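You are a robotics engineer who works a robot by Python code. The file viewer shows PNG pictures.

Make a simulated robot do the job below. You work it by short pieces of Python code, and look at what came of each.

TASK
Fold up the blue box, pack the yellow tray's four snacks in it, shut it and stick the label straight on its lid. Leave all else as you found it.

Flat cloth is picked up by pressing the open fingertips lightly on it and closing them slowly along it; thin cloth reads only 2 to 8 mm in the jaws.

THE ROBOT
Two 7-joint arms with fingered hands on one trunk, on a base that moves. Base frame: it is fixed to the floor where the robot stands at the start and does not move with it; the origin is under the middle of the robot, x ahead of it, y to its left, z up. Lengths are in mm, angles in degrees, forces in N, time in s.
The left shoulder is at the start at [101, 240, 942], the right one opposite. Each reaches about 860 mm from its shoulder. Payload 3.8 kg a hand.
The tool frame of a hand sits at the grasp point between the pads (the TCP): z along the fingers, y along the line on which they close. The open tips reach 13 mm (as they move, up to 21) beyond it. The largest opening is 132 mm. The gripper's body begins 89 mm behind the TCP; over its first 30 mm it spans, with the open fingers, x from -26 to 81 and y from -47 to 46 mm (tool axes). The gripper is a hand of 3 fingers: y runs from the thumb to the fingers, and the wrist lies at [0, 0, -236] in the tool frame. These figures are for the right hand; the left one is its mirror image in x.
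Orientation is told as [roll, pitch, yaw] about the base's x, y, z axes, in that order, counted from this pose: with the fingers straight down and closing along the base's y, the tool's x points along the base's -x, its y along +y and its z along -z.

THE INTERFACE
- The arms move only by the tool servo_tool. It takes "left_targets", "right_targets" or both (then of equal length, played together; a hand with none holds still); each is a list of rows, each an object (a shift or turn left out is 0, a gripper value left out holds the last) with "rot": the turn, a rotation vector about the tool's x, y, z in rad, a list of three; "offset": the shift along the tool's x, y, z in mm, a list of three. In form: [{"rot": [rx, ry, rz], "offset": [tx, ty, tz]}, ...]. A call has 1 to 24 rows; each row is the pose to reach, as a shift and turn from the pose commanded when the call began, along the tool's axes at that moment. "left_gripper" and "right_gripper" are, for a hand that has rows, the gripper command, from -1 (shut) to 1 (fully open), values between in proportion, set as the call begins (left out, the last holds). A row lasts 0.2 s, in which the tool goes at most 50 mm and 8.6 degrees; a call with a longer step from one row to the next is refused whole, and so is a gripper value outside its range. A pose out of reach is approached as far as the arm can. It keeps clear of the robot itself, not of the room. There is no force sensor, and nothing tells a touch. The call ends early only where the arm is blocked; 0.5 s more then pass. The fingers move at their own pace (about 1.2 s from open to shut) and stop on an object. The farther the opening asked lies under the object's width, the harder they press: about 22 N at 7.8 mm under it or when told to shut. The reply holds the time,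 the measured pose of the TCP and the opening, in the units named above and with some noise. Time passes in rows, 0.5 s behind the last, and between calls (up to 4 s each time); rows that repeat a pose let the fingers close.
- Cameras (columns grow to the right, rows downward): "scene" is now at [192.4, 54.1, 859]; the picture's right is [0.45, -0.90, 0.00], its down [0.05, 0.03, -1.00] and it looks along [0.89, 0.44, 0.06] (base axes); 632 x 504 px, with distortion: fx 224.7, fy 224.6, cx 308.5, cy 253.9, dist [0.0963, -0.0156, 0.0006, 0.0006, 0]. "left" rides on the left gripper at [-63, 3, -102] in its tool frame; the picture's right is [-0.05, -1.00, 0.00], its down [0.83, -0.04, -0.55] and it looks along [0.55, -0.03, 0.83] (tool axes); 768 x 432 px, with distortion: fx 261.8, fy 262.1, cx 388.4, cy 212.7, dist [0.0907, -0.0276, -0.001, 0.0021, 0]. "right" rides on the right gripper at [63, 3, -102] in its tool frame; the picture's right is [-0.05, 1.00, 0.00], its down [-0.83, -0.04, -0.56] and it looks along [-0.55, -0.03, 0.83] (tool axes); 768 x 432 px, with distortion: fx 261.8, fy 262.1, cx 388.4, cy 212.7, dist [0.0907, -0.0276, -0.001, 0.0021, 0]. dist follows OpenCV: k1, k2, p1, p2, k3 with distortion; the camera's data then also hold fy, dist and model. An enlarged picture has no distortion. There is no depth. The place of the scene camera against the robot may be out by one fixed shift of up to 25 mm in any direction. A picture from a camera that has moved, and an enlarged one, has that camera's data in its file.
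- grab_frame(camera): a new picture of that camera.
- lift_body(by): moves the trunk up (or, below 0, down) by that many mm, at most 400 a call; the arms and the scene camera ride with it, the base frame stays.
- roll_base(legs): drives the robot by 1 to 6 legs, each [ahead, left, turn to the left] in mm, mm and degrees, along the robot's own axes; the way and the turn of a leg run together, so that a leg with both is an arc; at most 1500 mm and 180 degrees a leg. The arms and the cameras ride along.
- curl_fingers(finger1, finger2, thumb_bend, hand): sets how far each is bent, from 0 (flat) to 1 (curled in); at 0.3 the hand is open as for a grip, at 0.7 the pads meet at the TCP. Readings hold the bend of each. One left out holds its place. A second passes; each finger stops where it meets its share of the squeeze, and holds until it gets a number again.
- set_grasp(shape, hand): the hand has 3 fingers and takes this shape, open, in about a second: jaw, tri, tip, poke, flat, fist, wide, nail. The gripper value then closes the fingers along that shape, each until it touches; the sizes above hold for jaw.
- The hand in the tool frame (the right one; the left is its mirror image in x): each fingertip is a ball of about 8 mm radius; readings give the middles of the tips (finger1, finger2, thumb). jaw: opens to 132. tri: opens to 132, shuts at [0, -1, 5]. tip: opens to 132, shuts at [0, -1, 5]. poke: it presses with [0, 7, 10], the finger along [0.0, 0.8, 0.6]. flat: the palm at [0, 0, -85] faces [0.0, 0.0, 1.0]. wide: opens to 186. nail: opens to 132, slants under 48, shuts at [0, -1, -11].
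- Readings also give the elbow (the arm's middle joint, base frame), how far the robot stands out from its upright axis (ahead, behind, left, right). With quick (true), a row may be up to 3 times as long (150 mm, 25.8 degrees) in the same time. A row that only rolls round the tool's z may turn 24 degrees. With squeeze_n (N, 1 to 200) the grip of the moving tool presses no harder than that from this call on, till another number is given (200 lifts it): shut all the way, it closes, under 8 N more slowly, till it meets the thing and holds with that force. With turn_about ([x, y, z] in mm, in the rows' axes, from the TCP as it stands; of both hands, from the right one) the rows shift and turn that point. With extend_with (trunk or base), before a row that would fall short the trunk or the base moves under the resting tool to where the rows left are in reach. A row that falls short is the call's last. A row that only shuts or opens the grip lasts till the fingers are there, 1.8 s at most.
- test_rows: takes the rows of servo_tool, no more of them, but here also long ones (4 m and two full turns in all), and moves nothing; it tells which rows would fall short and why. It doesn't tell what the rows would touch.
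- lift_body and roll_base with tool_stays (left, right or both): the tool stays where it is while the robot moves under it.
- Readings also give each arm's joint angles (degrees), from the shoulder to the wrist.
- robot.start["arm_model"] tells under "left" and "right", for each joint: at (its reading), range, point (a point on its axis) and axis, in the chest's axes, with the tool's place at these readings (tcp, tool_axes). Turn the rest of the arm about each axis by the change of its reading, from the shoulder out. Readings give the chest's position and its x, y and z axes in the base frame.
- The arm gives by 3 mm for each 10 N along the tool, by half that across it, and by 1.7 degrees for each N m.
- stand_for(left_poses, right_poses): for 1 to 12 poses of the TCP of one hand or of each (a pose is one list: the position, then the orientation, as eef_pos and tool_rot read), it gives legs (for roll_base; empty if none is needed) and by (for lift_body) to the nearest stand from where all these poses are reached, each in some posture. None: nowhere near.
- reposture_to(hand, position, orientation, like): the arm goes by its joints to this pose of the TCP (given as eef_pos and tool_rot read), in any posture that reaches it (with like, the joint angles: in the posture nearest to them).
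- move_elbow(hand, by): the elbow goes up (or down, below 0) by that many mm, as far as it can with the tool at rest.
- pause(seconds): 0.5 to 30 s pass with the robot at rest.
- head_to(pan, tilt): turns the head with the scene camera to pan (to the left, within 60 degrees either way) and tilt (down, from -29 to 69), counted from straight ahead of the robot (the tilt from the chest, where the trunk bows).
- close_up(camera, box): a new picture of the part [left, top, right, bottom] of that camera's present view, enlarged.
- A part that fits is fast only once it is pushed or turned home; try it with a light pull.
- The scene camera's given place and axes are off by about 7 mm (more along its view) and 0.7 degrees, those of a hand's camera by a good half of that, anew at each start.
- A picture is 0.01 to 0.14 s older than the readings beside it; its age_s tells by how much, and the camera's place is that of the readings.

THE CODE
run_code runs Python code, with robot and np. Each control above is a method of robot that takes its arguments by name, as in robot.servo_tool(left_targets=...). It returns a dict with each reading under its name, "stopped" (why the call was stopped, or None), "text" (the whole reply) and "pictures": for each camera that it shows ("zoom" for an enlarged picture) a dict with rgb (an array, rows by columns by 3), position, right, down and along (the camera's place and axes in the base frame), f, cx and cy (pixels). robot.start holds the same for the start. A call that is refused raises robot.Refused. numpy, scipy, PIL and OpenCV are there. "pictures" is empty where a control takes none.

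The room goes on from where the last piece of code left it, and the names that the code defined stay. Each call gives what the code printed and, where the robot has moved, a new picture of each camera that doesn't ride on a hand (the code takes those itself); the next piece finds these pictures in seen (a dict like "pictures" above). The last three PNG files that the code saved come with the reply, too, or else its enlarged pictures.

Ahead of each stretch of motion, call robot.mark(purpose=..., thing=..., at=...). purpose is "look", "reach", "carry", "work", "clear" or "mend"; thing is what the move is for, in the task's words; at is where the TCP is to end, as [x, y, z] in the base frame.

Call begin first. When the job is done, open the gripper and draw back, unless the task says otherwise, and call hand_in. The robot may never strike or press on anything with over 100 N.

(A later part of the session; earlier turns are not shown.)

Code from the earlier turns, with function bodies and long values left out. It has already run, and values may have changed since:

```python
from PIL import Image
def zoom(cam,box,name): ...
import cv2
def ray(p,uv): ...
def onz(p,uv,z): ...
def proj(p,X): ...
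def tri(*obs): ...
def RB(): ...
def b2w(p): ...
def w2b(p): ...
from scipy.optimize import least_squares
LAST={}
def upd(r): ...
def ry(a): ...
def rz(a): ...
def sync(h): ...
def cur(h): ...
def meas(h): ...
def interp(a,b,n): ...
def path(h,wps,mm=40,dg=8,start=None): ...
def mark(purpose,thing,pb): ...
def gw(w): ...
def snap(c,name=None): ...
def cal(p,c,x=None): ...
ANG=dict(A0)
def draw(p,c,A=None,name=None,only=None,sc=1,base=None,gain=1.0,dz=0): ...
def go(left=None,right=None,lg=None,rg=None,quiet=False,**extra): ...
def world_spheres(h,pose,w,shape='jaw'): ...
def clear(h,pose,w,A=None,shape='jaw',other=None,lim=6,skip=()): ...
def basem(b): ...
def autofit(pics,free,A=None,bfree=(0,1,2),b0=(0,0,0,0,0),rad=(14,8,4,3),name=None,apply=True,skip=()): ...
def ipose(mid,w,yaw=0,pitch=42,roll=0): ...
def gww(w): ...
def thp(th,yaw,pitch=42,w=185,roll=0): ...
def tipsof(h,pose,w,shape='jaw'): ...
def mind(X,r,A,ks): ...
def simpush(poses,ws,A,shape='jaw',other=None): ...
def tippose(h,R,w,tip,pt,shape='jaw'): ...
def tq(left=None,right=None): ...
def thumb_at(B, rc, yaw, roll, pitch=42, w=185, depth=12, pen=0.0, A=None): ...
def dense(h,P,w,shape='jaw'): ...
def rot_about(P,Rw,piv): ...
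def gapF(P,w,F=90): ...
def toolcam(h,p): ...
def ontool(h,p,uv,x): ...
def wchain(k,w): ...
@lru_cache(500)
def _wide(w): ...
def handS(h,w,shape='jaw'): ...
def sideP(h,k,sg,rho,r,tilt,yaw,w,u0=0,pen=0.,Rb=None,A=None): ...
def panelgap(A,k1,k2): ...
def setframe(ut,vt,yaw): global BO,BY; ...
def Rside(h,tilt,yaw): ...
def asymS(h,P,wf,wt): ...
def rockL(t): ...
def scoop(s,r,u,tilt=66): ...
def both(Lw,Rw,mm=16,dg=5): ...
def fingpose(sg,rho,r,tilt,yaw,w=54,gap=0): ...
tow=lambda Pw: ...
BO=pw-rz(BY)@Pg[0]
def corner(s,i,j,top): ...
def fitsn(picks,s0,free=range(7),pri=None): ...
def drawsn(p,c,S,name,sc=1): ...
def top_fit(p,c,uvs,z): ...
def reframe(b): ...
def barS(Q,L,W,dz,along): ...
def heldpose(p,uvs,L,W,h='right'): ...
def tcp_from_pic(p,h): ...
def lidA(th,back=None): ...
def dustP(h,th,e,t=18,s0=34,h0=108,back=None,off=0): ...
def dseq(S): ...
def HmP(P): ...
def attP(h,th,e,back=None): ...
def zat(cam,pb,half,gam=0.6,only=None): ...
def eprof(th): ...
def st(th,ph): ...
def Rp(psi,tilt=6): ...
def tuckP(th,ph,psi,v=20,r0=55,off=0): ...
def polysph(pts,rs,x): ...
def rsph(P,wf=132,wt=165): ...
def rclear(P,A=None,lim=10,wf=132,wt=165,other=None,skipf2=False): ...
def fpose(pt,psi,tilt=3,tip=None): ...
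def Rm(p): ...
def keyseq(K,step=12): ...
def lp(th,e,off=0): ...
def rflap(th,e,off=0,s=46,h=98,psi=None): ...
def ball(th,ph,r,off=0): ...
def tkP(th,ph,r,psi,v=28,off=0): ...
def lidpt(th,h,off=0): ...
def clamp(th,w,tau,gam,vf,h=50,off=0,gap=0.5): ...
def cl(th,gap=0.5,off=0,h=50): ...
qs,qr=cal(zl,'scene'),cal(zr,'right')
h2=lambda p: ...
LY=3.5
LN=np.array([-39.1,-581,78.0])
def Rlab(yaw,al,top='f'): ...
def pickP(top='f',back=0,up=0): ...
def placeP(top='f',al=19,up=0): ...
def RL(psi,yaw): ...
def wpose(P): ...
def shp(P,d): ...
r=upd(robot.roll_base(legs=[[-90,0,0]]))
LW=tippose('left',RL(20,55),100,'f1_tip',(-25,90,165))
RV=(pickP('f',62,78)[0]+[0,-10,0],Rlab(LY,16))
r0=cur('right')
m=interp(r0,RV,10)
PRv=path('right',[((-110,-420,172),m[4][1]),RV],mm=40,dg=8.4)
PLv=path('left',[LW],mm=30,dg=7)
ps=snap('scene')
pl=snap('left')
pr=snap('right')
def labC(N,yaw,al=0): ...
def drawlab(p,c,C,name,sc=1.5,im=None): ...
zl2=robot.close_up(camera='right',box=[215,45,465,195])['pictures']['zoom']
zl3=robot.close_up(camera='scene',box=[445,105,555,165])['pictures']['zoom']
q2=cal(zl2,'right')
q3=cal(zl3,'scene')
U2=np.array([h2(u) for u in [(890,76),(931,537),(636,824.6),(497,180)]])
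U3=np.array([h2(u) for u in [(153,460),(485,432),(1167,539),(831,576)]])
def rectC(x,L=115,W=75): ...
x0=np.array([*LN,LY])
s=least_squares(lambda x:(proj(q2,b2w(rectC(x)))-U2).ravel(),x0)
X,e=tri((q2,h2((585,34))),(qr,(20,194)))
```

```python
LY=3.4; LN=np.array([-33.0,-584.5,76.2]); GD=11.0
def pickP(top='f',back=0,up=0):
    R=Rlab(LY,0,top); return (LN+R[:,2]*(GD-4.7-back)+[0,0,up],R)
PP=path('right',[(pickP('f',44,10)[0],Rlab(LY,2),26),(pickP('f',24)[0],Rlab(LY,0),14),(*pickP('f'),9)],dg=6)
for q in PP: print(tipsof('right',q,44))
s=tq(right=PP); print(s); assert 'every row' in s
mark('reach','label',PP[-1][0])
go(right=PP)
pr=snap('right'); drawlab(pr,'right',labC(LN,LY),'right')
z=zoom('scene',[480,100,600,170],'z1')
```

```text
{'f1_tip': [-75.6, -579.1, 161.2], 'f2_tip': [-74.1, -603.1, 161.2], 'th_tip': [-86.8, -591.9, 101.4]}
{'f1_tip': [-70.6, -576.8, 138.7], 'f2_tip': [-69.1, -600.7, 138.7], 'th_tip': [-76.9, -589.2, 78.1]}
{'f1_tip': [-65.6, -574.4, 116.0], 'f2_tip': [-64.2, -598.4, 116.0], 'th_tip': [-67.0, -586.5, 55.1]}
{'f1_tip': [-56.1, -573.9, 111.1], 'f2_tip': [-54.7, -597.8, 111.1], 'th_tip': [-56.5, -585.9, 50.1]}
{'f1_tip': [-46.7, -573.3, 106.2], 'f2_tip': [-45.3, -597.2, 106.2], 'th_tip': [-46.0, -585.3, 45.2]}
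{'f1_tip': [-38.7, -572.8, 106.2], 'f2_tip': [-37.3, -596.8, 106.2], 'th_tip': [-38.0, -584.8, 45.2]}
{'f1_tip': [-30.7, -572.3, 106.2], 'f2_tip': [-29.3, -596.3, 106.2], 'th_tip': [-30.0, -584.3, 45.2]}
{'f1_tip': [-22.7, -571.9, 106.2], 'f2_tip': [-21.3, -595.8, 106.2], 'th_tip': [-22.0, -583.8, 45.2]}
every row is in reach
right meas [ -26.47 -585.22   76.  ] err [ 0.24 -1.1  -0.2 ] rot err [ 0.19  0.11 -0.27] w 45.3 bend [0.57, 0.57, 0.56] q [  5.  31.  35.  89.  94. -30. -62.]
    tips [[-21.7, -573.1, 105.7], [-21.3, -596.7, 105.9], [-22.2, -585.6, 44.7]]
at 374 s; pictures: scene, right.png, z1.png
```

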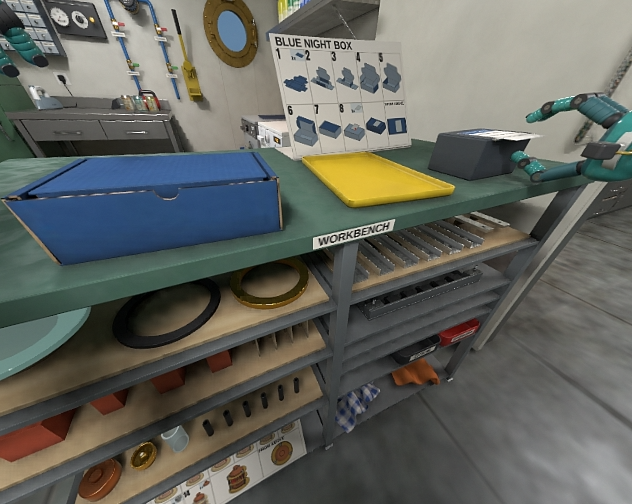

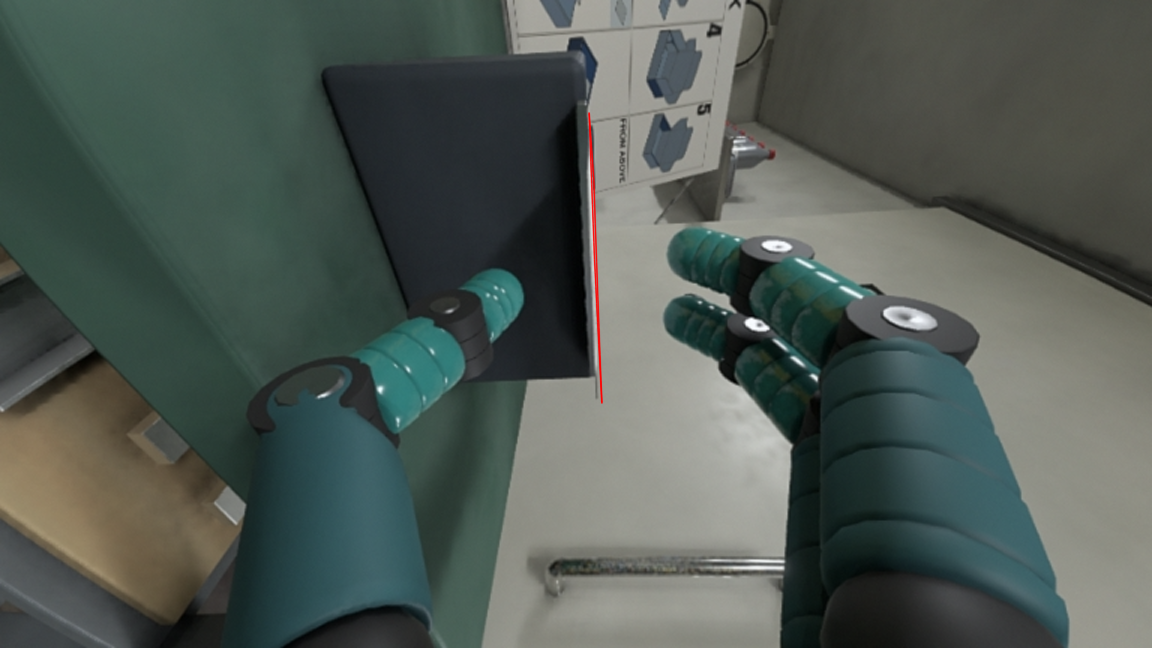

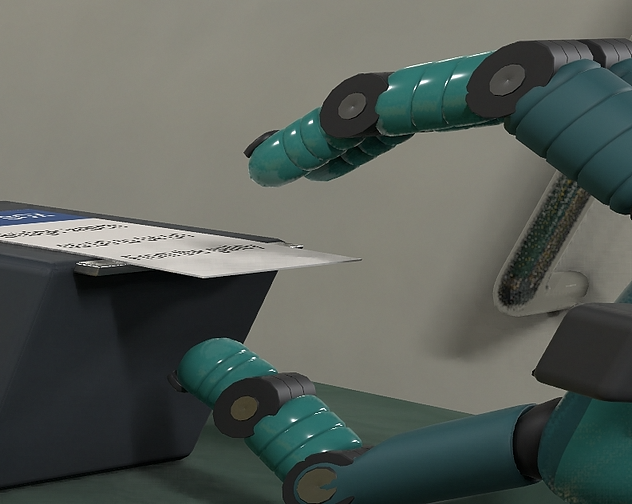

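```python
zA=robot.close_up(camera='right',box=[200,60,600,285])['pictures']['zoom']
mark('reach','label',cur('right')[0])
go(right=[cur('right')]*8,rg=-1,squeeze_n=18)
print(LAST['right_fingertips'])
zB=robot.close_up(camera='right',box=[200,60,600,285])['pictures']['zoom']
Image.fromarray(np.hstack([zA['rgb'],zB['rgb']])).save('zz.png')
z=zoom('scene',[480,100,600,170],'z1')
```

```text
right meas [ -26.23 -584.54   76.9 ] err [ 0.48 -0.42  0.7 ] rot err [ 0.09  0.11 -0.27] w 0.0 bend [0.71, 0.71, 0.71] q [  5.  31.  35.  89.  94. -30. -62.]
    tips [[-22.7, -572.4, 82.3], [-20.3, -595.8, 83.1], [-22.5, -584.3, 71.0]]
[[11.9, 5.4, 4.2], [-11.6, 6.2, 5.3], [0.0, -5.9, 3.7]]
at 378 s; pictures: scene, zz.png, z1.png
```

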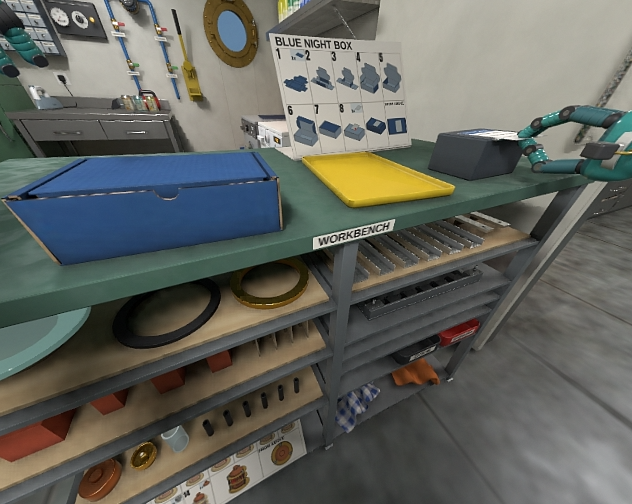

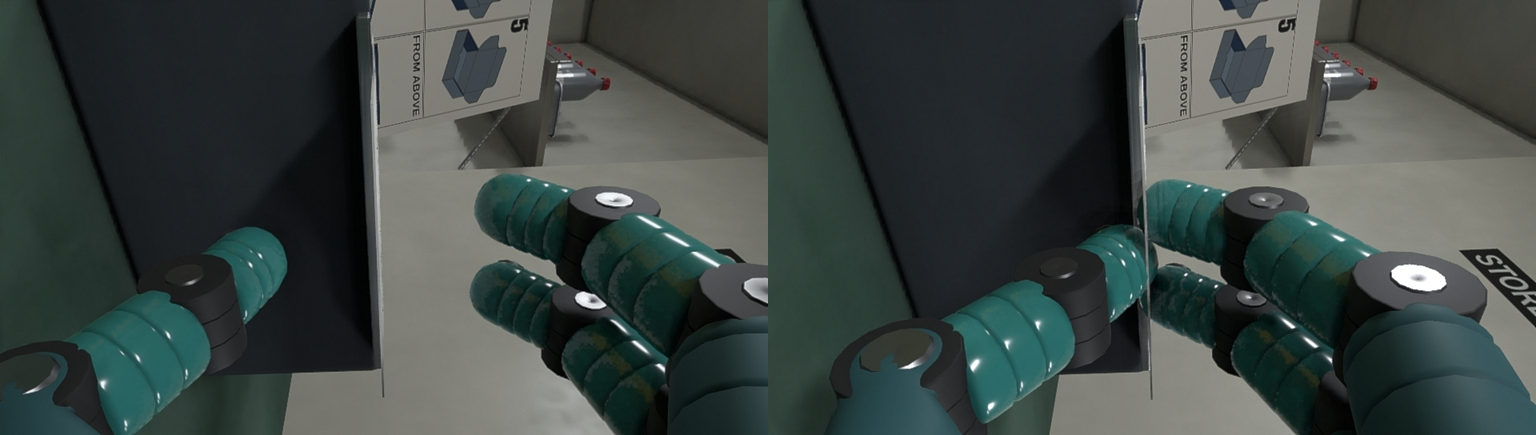

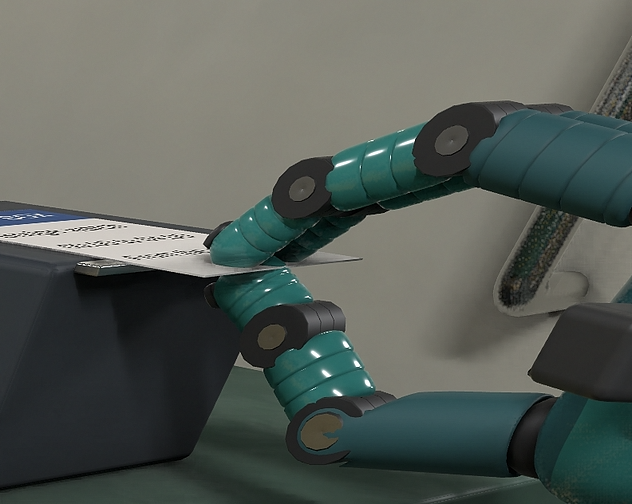

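```python
P0=cur('right'); far=LN+Rlab(LY,0)[:,2]*115
def peel(al,up=0,back=0):
    Rw=rz(LY)@ry(al)@rz(-LY); p_,R_=rot_about(P0,Rw,far); return (p_+[0,0,up]-Rlab(LY,0)[:,2]*back,R_)
PP=[peel(1.5),peel(3.5,0.5),peel(6,2,1),peel(8,6,3),peel(9,14,6),peel(10,26,10)]
s=tq(right=PP); print(s); assert 'every row' in s
mark('carry','label',PP[-1][0])
go(right=PP)
pr=snap('right'); z=zoom('scene',[420,70,620,200],'z1')
Image.fromarray(cv2.resize(z['rgb'],None,fx=2,fy=2,interpolation=cv2.INTER_CUBIC)).save('z1.png')
zC=robot.close_up(camera='right',box=[200,60,600,285])['pictures']['zoom']
Image.fromarray(np.hstack([zB['rgb'],zC['rgb']])).save('zz.png')
```

```text
every row is in reach
right meas [ -33.89 -585.3   120.  ] err [ 1.16 -0.68 -1.08] rot err [ 0.01 -0.2  -0.17] w 0.0 bend [0.71, 0.71, 0.71] q [  0.  43.  33.  99.  72. -35. -27.]
    tips [[-29.5, -573.1, 124.6], [-27.4, -597.1, 123.8], [-31.3, -585.2, 113.6]]
at 379 s; pictures: scene, right.png, z1.png, zz.png
```

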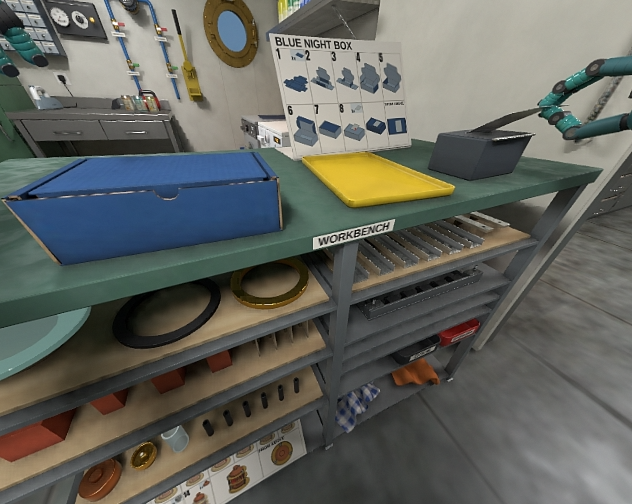

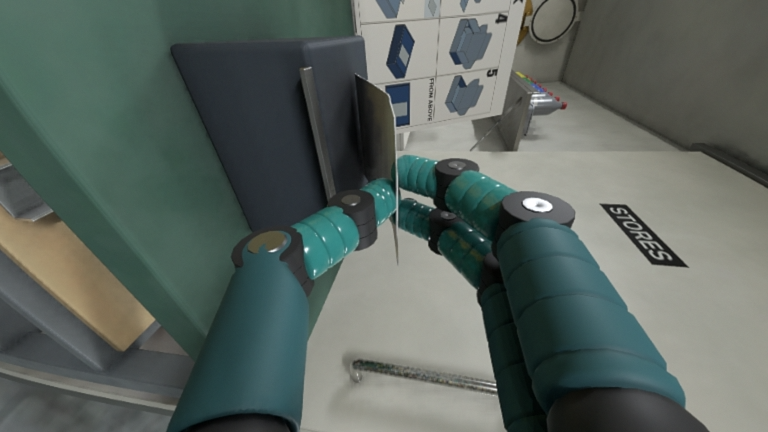

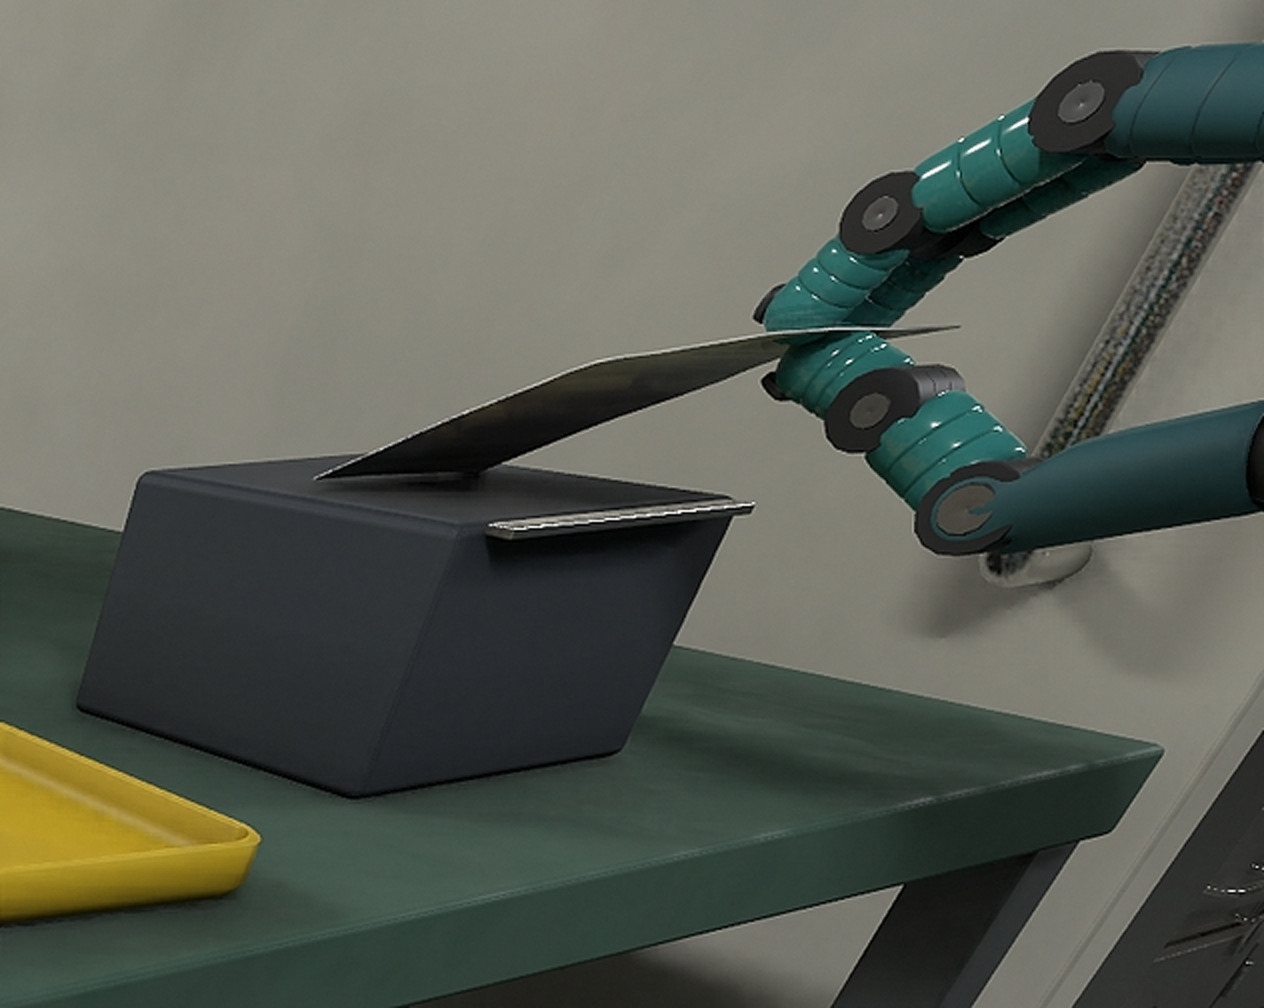

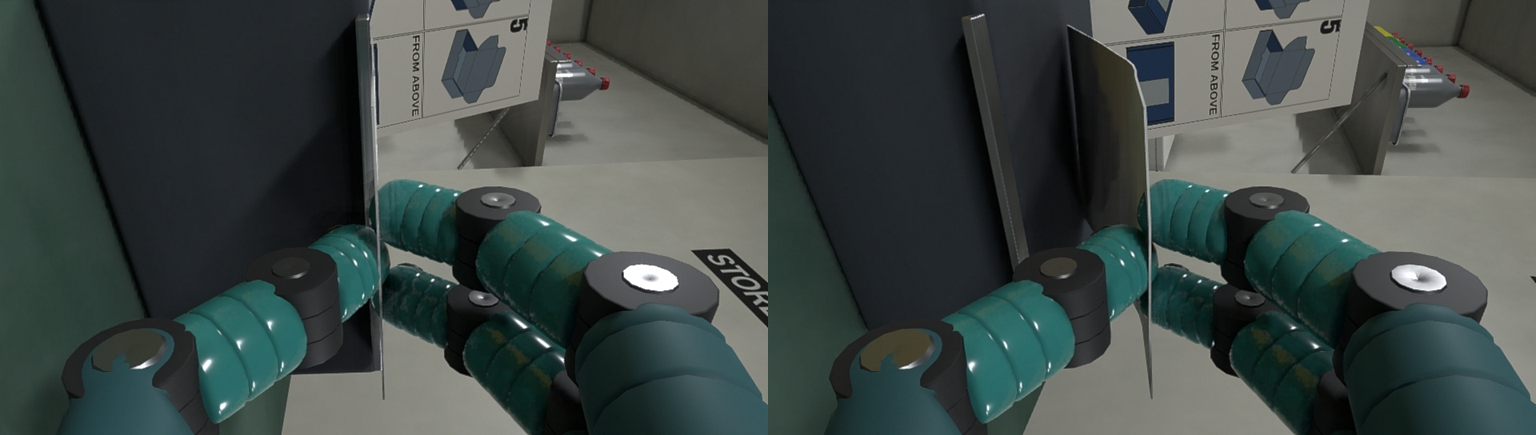

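```python
zD=robot.close_up(camera='right',box=[320,60,448,132])['pictures']['zoom']
Image.fromarray(cv2.resize(np.clip((zD['rgb']/255.)**0.7*255,0,255).astype(np.uint8),None,fx=1.5,fy=1.5,interpolation=cv2.INTER_CUBIC)).save('zD.png')
qs=cal(z,'scene'); qc=cal(zC,'right'); pm_,Rm_=meas('right')
tool=lambda X:(w2b(X)-pm_)@Rm_
for nm,us,ur in [('far-left',(314,479),(301,26)),('kink1',(600,360),(365,63)),('near-right',(960,326),(383,397))]:
    X,e=tri((qs,h2(us)),(qc,ur)); print(nm,w2b(X),tool(X),e)
def onx(q,uv,x,P):
    o,d=ray(q,uv); o=(w2b(o)-P[0])@P[1]; d=(RB().T@d)@P[1]; return o+d*(x-o[0])/d[0]
print([onx(qc,u,37.5,(pm_,Rm_)).round(1) for u in ((301,26),(365,63),(377,105))],onx(qc,(383,397),-37.5,(pm_,Rm_)))
```

```text
far-left [  52.39 -538.95   80.37] [ 41.41 -23.95  94.2 ] [1.7, 1.7]
kink1 [ -14.34 -543.1   115.05] [41.03 -1.16 22.42] [0.9, 0.9]
near-right [ -49.85 -610.39  122.87] [-24.15  -0.13 -17.59] [0.8, 0.8]
[array([ 37.5, -26.6, 132.1]), array([37.5, -0.4, 43.1]), array([37.5,  1.9, -1.1])] [-37.5    0.67  -4.2 ]
at 379 s; pictures: zD.png
```

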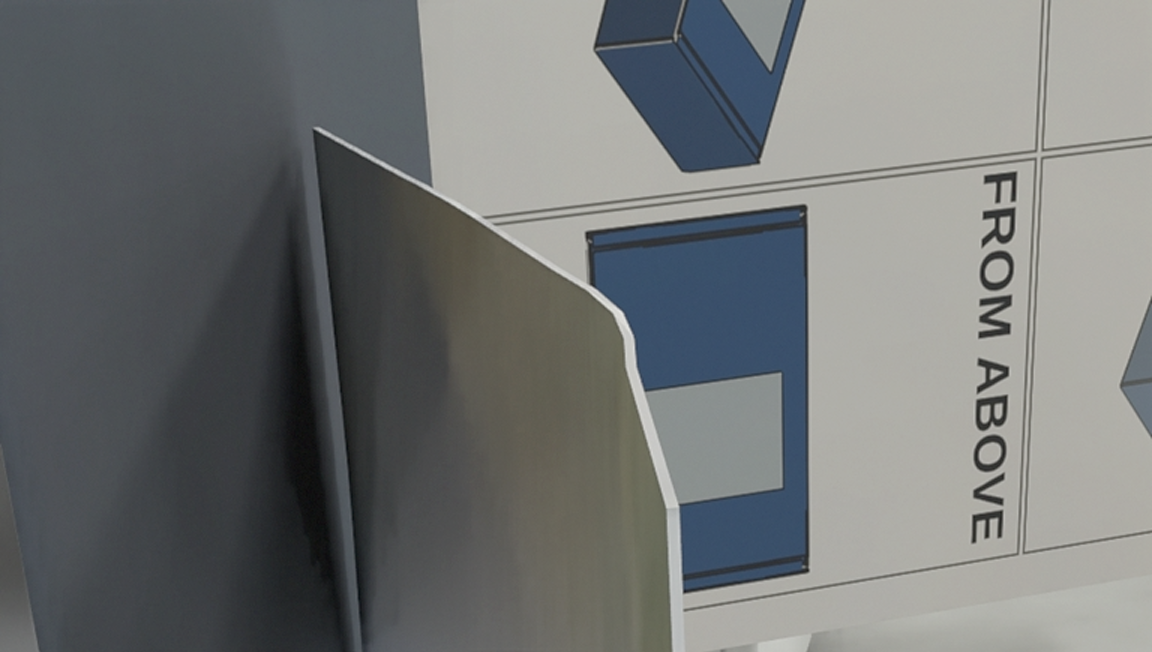

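```python
pl=snap('left'); ps=snap('scene')
zL=robot.close_up(camera='left',box=[130,0,470,250])['pictures']['zoom']; print(zL['rgb'].shape)
Image.fromarray(cv2.resize(np.clip((zL['rgb']/255.)**0.8*255,0,255).astype(np.uint8),None,fx=2,fy=2,interpolation=cv2.INTER_CUBIC)).save('zL.png')
a2,b2=autofit([(pl,'left')],['front'],A={**lidA(90),'tuck':85},b0=(-3,0,0,0,0),apply=False,rad=(6,4,3),skip=('tuck','dL','dR'))
draw(zL,'left',a2,name='left',sc=2,base=basem(b2),gain=1.3,only=['lid','front','sL','r1L','r1R'],dz=0)
```

```text
(435, 768, 3)
{'front': 83.7} base [-1.79 -0.44  0.59  0.    0.  ] n 128 median res 0.63
at 379 s; pictures: scene.png, zL.png, left.png
```

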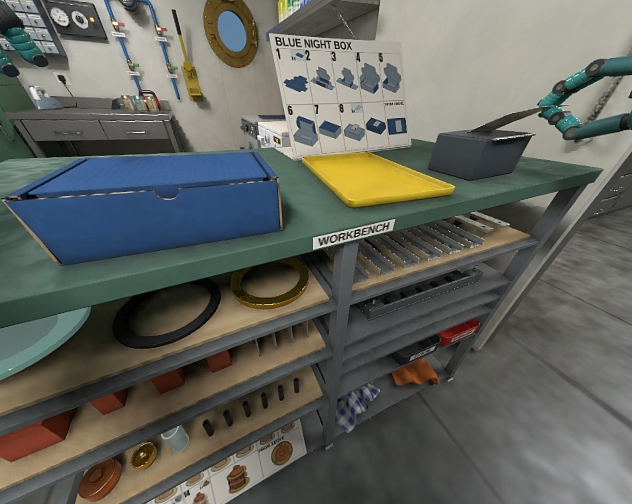

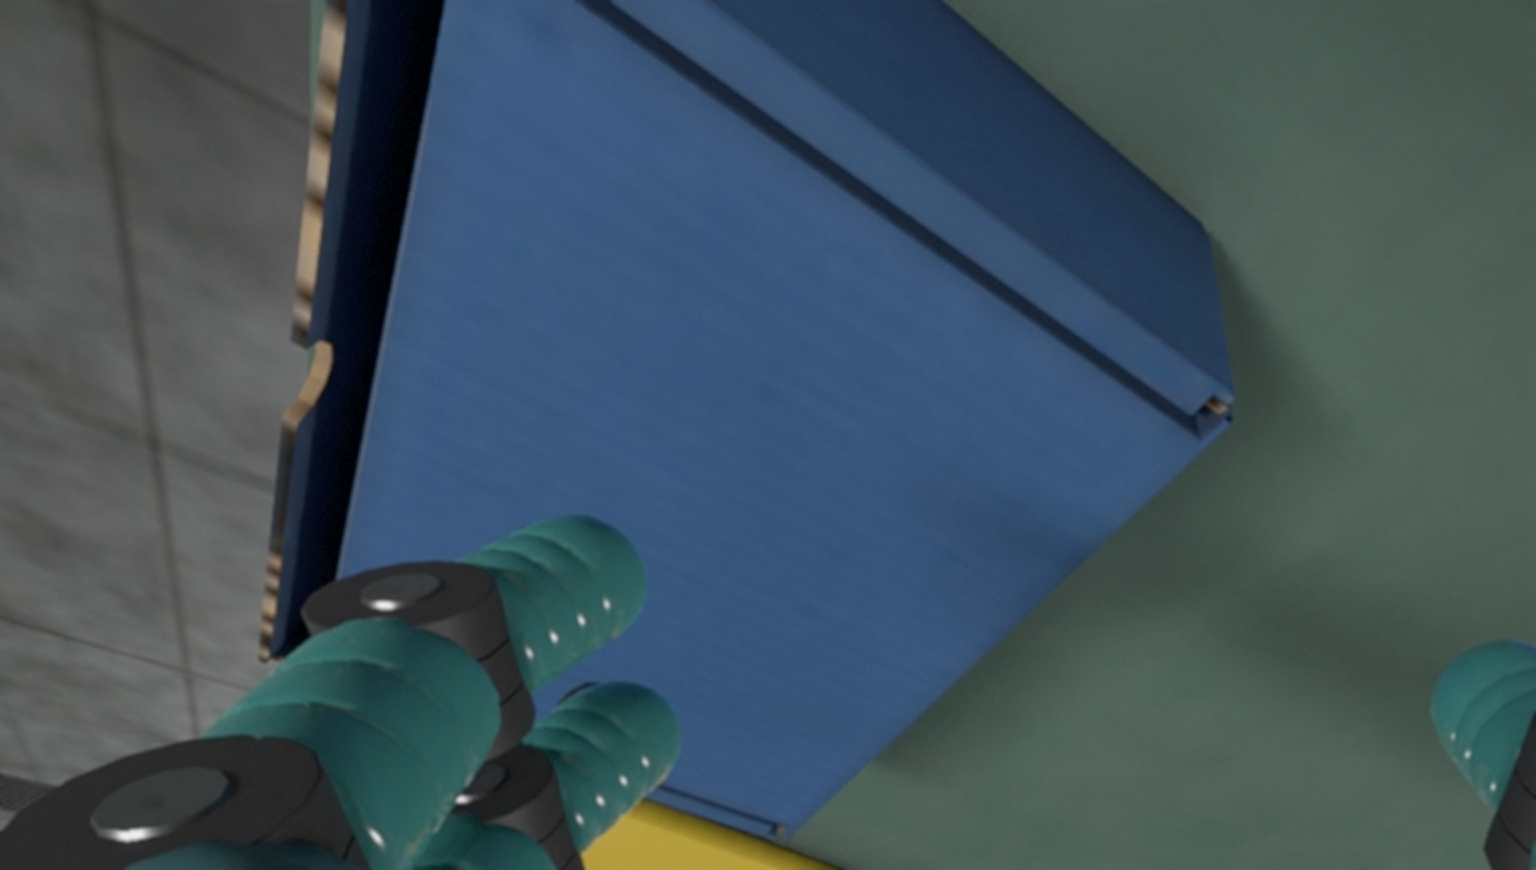

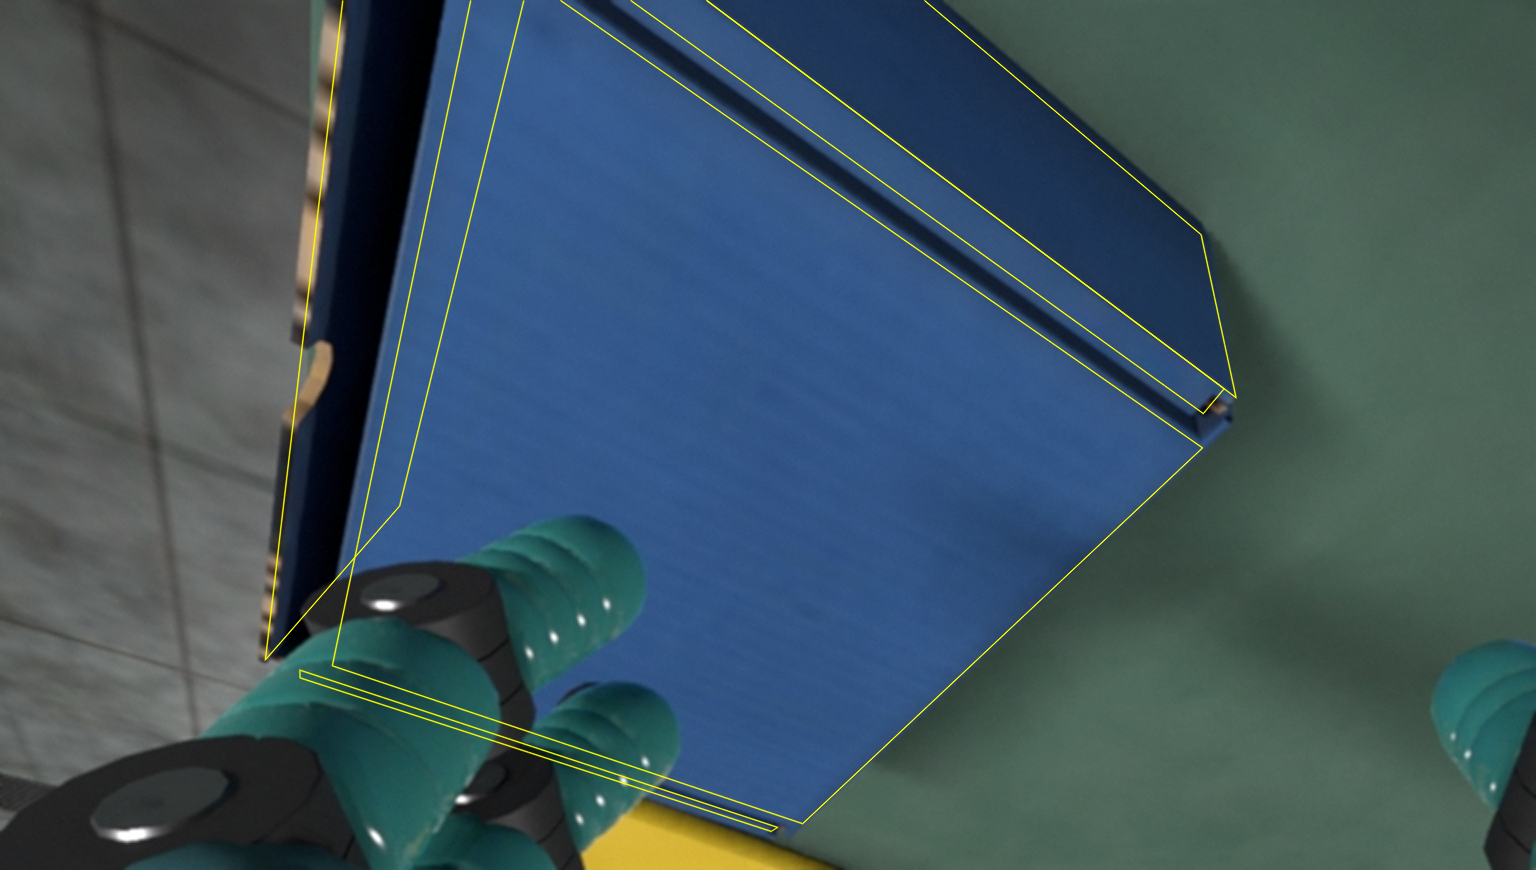

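```python
qL=cal(zL,'left'); on=lambda q,u,z_: w2b(onz(q,h2(u),BO[2]+z_))[:2]
for nm,(a_,b_) in {'left':((578,0),(1196,434)),'front':((444,0),(338,575)),'rear':((1230,420),(790,835)),'right':((665,790),(775,826))}.items():
    A_,B_=on(qL,a_,74.2),on(qL,b_,74.2); d=B_-A_; print(nm,A_,B_,round((np.degrees(np.arctan2(d[1],d[0]))+45)%90-45,2))
reframe(np.array([-2.2,-0.2,0.5,0,0])); ANG['front']=84.0; ANG['back']=85.5; ANG.update(lidA(90))
ZL=74.4
def holdP(al,upinch,h,v=-19.3,yaw=0):
    R=Rlab(yaw,al); return (np.array([upinch,v,ZL+h])-R[:,2]*4.7,R)
FARU=59.0
HOV=holdP(12,FARU-93,46+14)
for al,up_,h in ((12,FARU-93,46),(19,FARU-95.5,38),(26,FARU-97.5,31)):
    P=holdP(al,up_,h); print(al,clear('right',P,0,lim=14),clear('right',P,12,lim=14),[clear('right',(P[0]-[d,0,0],P[1]),12,lim=10) for d in (15,30)])
r0=cur('right')
PC=path('right',[((-36,-560,150),Rlab(3,8),18),((-20,-400,160),Rlab(2,8)),((-30,-200,160),Rlab(1,10)),((-38,-70,152),Rlab(0,12),32),(*HOV,20)],mm=38)
print(len(PC),tq(right=PC+[holdP(26,FARU-97.5,31),holdP(26,FARU-140,36)]))
oth=world_spheres('left',cur('left'),100,'jaw'); print([clear('right',q,0,other=oth,lim=20) for q in PC[-5:]])
```

```text
left [-55.35 105.42] [ 72.47 106.83] 0.63
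front [-71.33  92.91] [-69.17 -59.25] 0.81
rear [ 75.67 113.88] [  78.31 -111.86] 0.67
right [  31.59 -109.67] [  71.25 -109.13] 0.79
box in table frame [-65.45 -54.2    0.  ] -3.9
12 {'front:th': 6, 'lid:th': 11, 'tuck:th': 12} {'front:th': 2, 'lid:th': 8, 'tuck:th': 8} [{'front:th': 9}, {}]
19 {'front:th': 6, 'lid:th': 10, 'tuck:th': 12} {'front:th': 4, 'lid:th': 7, 'lid:th_tip': 9, 'tuck:th': 7, 'tuck:th_tip': 11} [{'front:th': 8}, {}]
26 {'front:th': 7, 'lid:th': 9, 'lid:th_tip': 10, 'tuck:th': 10, 'tuck:th_tip': 12} {'front:th': 4, 'front:th_tip': 12, 'lid:th': 5, 'lid:th_tip': 6, 'tuck:th': 7, 'tuck:th_tip': 7} [{'front:th': 7, 'front:th_tip': 7, 'lid:th_tip': 8, 'tuck:th_tip': 9}, {'front:th_tip': 9}]
22 every row is in reach
[{}, {}, {}, {}, {'front:th': 20}]
at 379 s; pictures: scene
```

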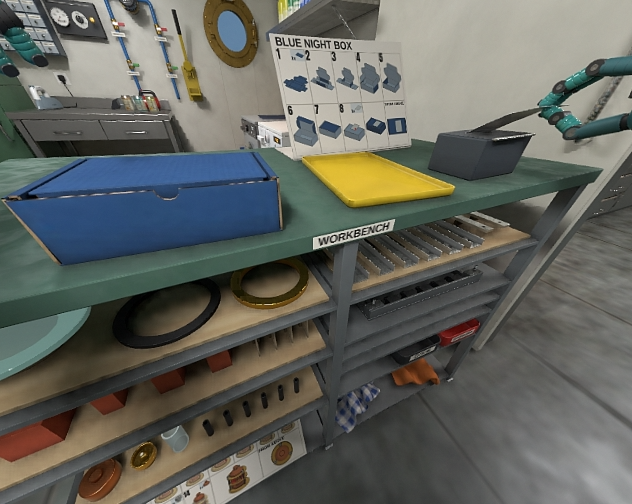

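```python
reframe(np.array([0,0,0.2,0,0])); FARU=61.0
HOV=holdP(12,FARU-93,46+14)
PC=path('right',[((-36,-560,150),Rlab(3,8),18),((-20,-400,160),Rlab(2,8)),((-30,-200,160),Rlab(1,10)),((-37,-70,152),Rlab(0,12),32),(*HOV,20)],mm=38)
mark('carry','label',HOV[0])
go(right=PC)
ps=snap('scene'); pl=snap('left'); pr=snap('right')
zL=robot.close_up(camera='left',box=[110,60,430,240])['pictures']['zoom']
Image.fromarray(cv2.resize(zL['rgb'],None,fx=2,fy=2,interpolation=cv2.INTER_CUBIC)).save('zL.png')
zC=robot.close_up(camera='right',box=[200,60,600,285])['pictures']['zoom']
Image.fromarray(cv2.resize(zC['rgb'],None,fx=2,fy=2,interpolation=cv2.INTER_CUBIC)).save('zC.png')
z=zoom('scene',[90,80,290,240],'z1'); Image.fromarray(cv2.resize(z['rgb'],None,fx=2,fy=2,interpolation=cv2.INTER_CUBIC)).save('z1.png')
```

```text
box in table frame [-65.45 -54.2    0.  ] -3.7
right meas [-36.55 -19.49 134.3 ] err [ 0.05 -0.19 -1.08] rot err [-0.1   0.1   0.13] w 0.0 bend [0.71, 0.71, 0.71] q [ 28.  -8. -30. 112. -45. -68.  36.]
    tips [[-31.3, -7.6, 138.7], [-30.9, -31.6, 137.5], [-35.1, -20.3, 126.0]]
at 384 s; pictures: scene, zL.png, zC.png, z1.png
```

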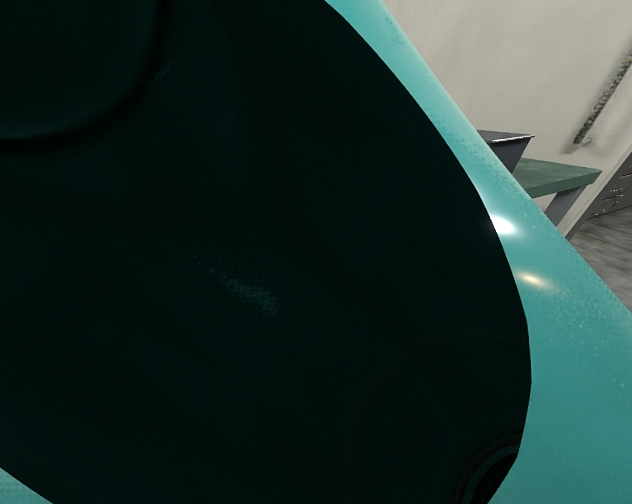

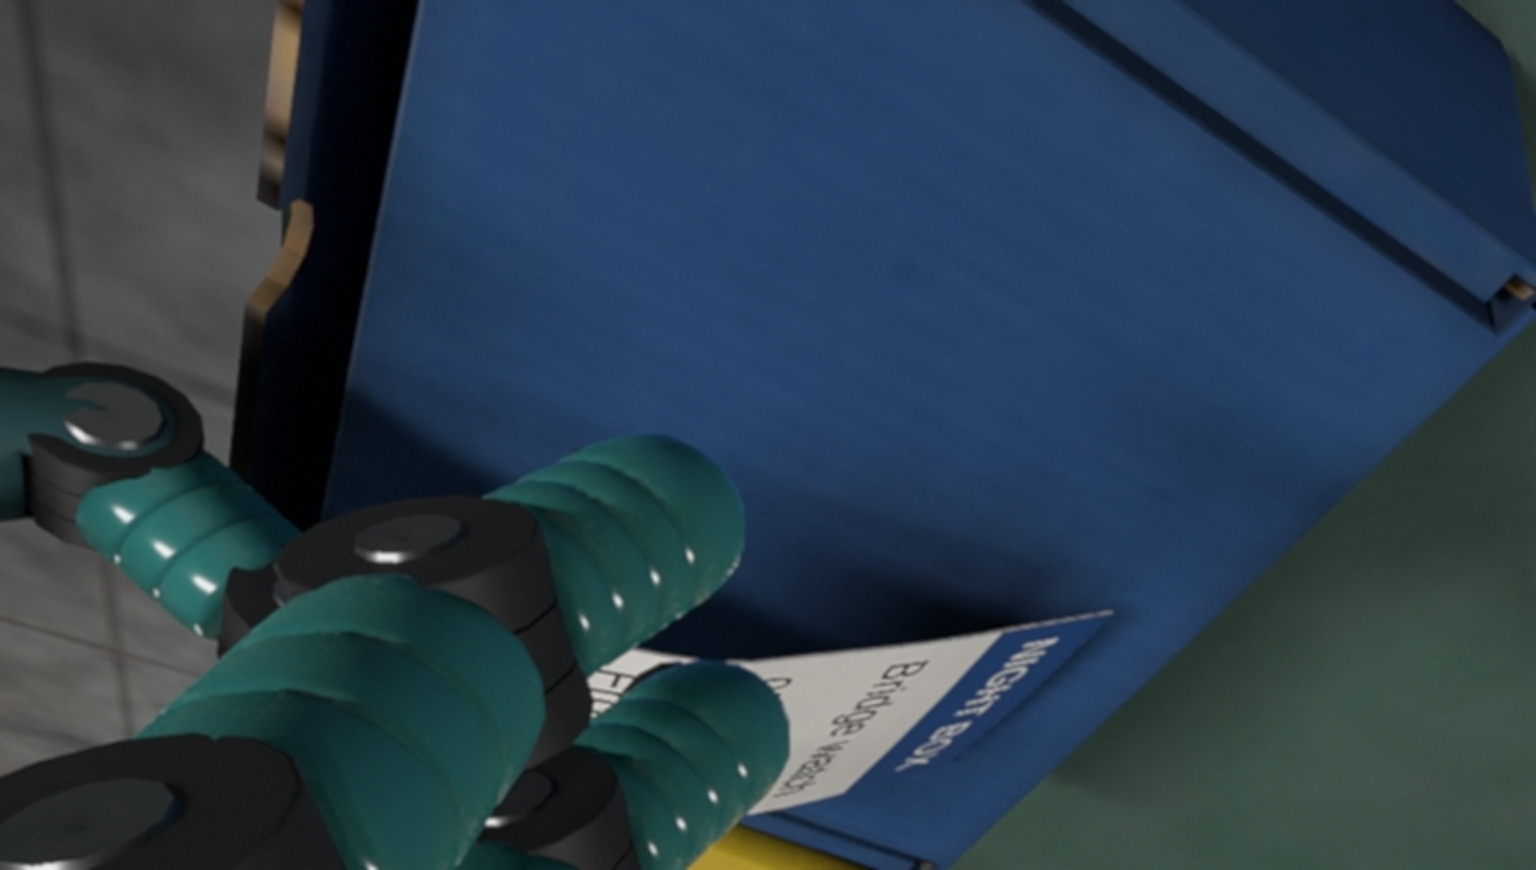

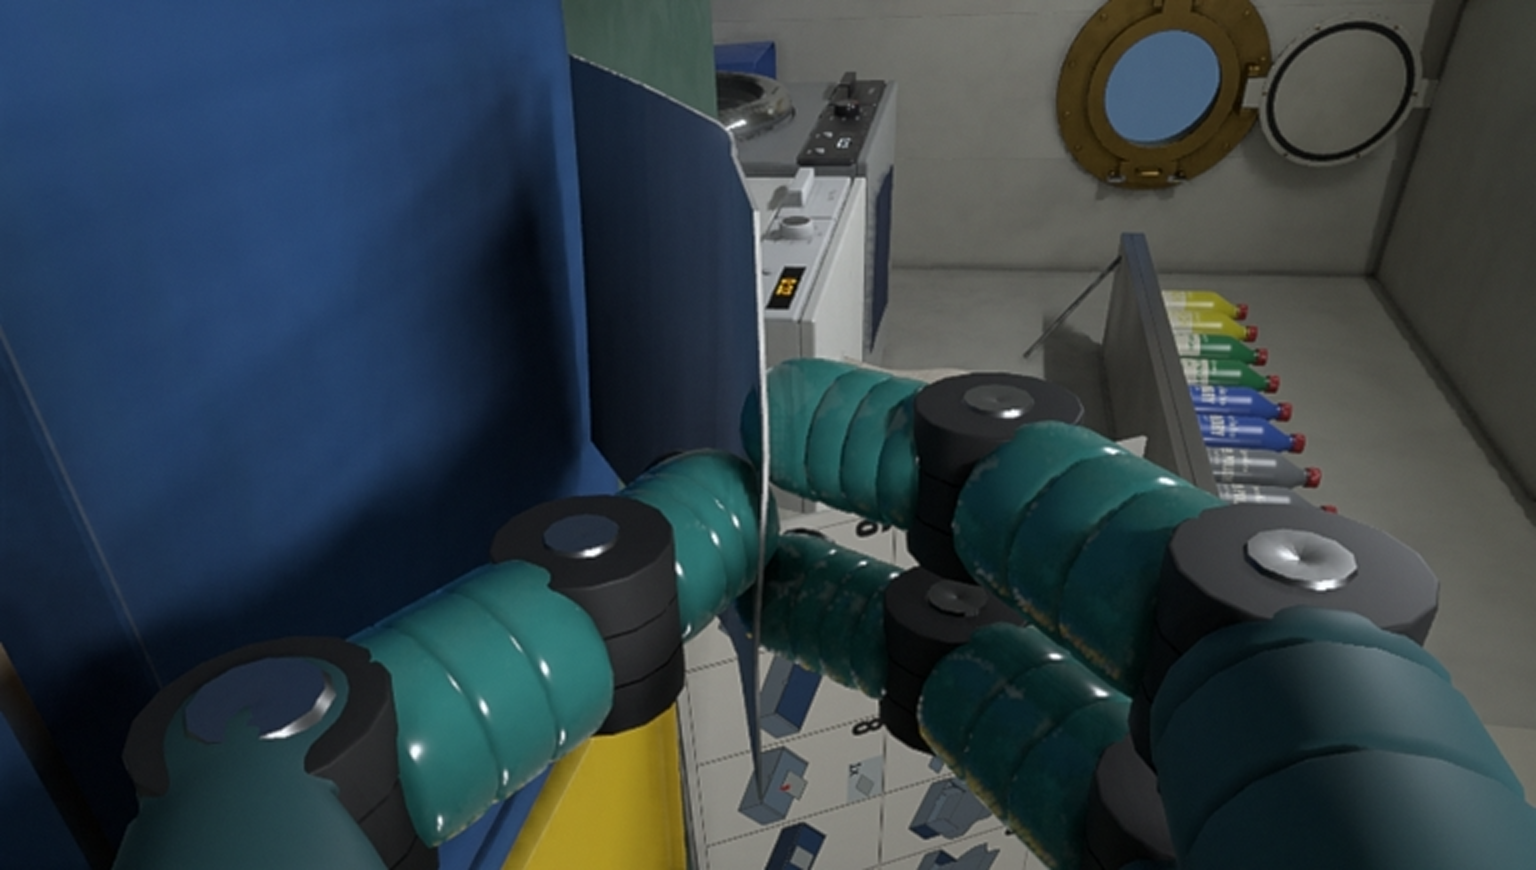

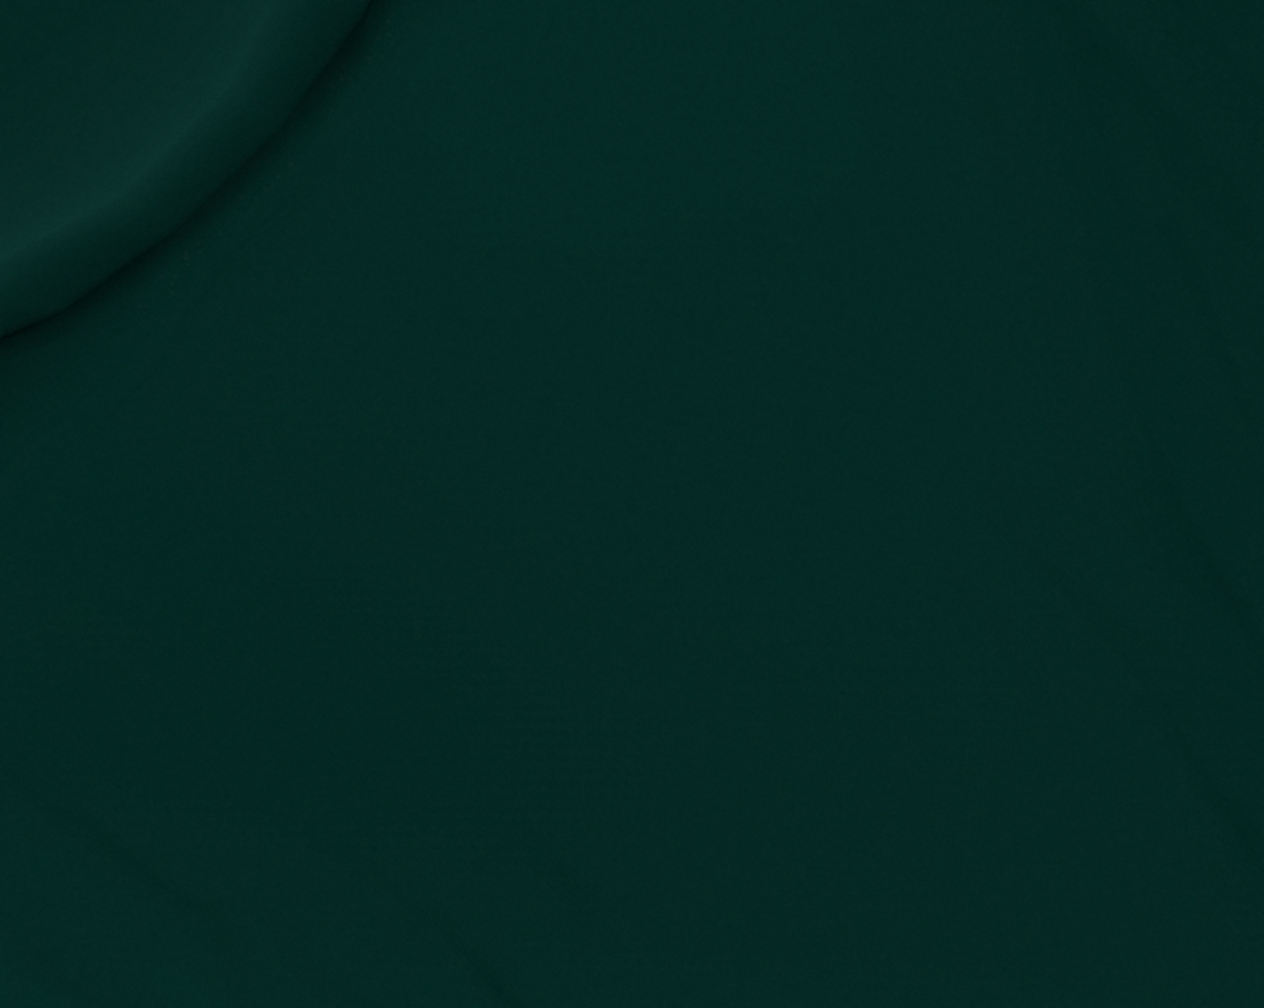

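```python
qL=cal(zL,'left'); qc=cal(zC,'right')
X,e=tri((qL,h2((1113,612))),(qc,h2((570,55)))); FL=w2b(X); print('far-left',FL,e)
print('far-right on same height',w2b(onz(qc,h2((591,438)),X[2])))
for dz in (9,11,13):
    A_,B_=on(qL,(1003,632),FL[2]+dz),on(qL,(843,793),FL[2]+dz); d=A_-B_; print(dz,A_,B_,round(np.linalg.norm(d),1),round(np.degrees(np.arctan2(-d[0],d[1])),2))
A_,B_=on(qL,(1113,612),FL[2]),on(qL,(960,760),FL[2]); d=A_-B_; print('far edge',A_,B_,round(np.degrees(np.arctan2(-d[0],d[1])),2))
# label pose in the hand from the four corners seen by the right camera
pm_,Rm_=meas('right')
def labmodel(x):
    ox,oz,yw,a1,a2_,a3,oy,ro=x; pts=[np.zeros(3)]
    for a_ in (a1,a2_,a3): pts.append(pts[-1]+38.33*np.array([0,-np.sin(np.radians(a_)),np.cos(np.radians(a_))]))
    Rl=ry(yw)@rz(ro); f=lambda p_,s_: pm_+Rm_@(np.array([ox,oy,oz])+Rl@(p_+[s_*37.6,0,0]))
    return np.array([f(pts[3],1),f(pts[3],-1),f(pts[0],-1),f(pts[0],1),f(pts[1],1)])
Uc=np.array([h2(u) for u in [(570,55),(591,438),(760,797),(756,209),(729,128)]])
s=least_squares(lambda x:np.concatenate([(proj(qc,b2w(labmodel(x)))-Uc).ravel(),(proj(qL,b2w(labmodel(x)[:1]))[0]-h2((1113,612)))*0.2,[0.1*(x[5]-x[4]-4)]]),[0,-6,0,3,15,19,0,0])
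C=labmodel(s.x); print(s.x,s.fun.round(1)); print(C); d=C[0]-C[1]; print('far edge yaw',np.degrees(np.arctan2(-d[0],d[1])),'long edge',np.degrees(np.arctan2(*(C[0]-C[3])[[1,0]])))
el=w2b(np.array(LAST['right_elbow'])); wr=pm_-236*Rm_[:,2]; cam=w2b(np.array(ps['position'])); t=np.clip((cam-wr)@(el-wr)/((el-wr)@(el-wr)),0,1)
print('elbow',el,'wrist',wr,'cam',cam,'dist',np.linalg.norm(wr+t*(el-wr)-cam))
```

```text
far-left [57.76 20.34 82.46] [1.5, 1.5]
far-right on same height [ 40.19 -46.16  82.46]
9 [40.82 10.29] [ 37.41 -61.2 ] 71.6 -2.73
11 [40.01 12.62] [ 36.64 -57.96] 70.7 -2.73
13 [39.19 14.95] [ 35.86 -54.71] 69.7 -2.73
far edge [58.63 18.23] [ 56.69 -46.47] -1.71
[ 1.77 -6.82  0.02  4.31 21.17 24.34 -1.83  2.32] [-2.6  0.3  3.7 -0.1 -2.3 -0.1  1.6 -0.4 -0.   0.6 -0.2 -2.  -0.1]
[[ 56.27  21.32  80.76]
 [ 55.83 -53.82  77.91]
 [-43.82 -55.31 132.5 ]
 [-43.38  19.83 135.36]
 [ -6.61  20.03 124.54]]
far edge yaw -0.33615638047443597 long edge 0.856682692497109
elbow [-436.03 -191.75    8.4 ] wrist [-267.3   -19.94  183.77] cam [-363.35  -66.05  160.9 ] dist 54.33387080241892
at 384 s; pictures: none, as the robot has not moved
```

```python
VL=-21.3; YW=0.6
PP=[holdP(12,-28.5,55,VL,YW),holdP(13,-28.5,51,VL,YW),holdP(15,-30,46,VL,YW)]
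s=tq(right=PP); print(s); assert 'every row' in s
mark('carry','label',PP[-1][0])
go(right=PP)
zL=robot.close_up(camera='left',box=[240,130,420,232])['pictures']['zoom']
g=zL['rgb'].astype(float); Image.fromarray(cv2.resize(np.clip((g/255.)**0.8*255*1.2,0,255).astype(np.uint8),None,fx=2,fy=2,interpolation=cv2.INTER_CUBIC)).save('zL.png')
zC=robot.close_up(camera='right',box=[200,60,600,285])['pictures']['zoom']
Image.fromarray(cv2.resize(zC['rgb'],None,fx=2,fy=2,interpolation=cv2.INTER_CUBIC)).save('zC.png')
```

```text
every row is in reach
right meas [-34.66 -22.12 122.5 ] err [-0.12 -0.77  0.88] rot err [ 0.2   0.   -0.07] w 0.0 bend [0.71, 0.71, 0.71] q [ 28.  -8. -29. 111. -42. -70.  34.]
    tips [[-29.3, -10.2, 126.7], [-28.8, -34.2, 125.4], [-33.6, -22.9, 114.1]]
at 385 s; pictures: scene, zL.png, zC.png
```

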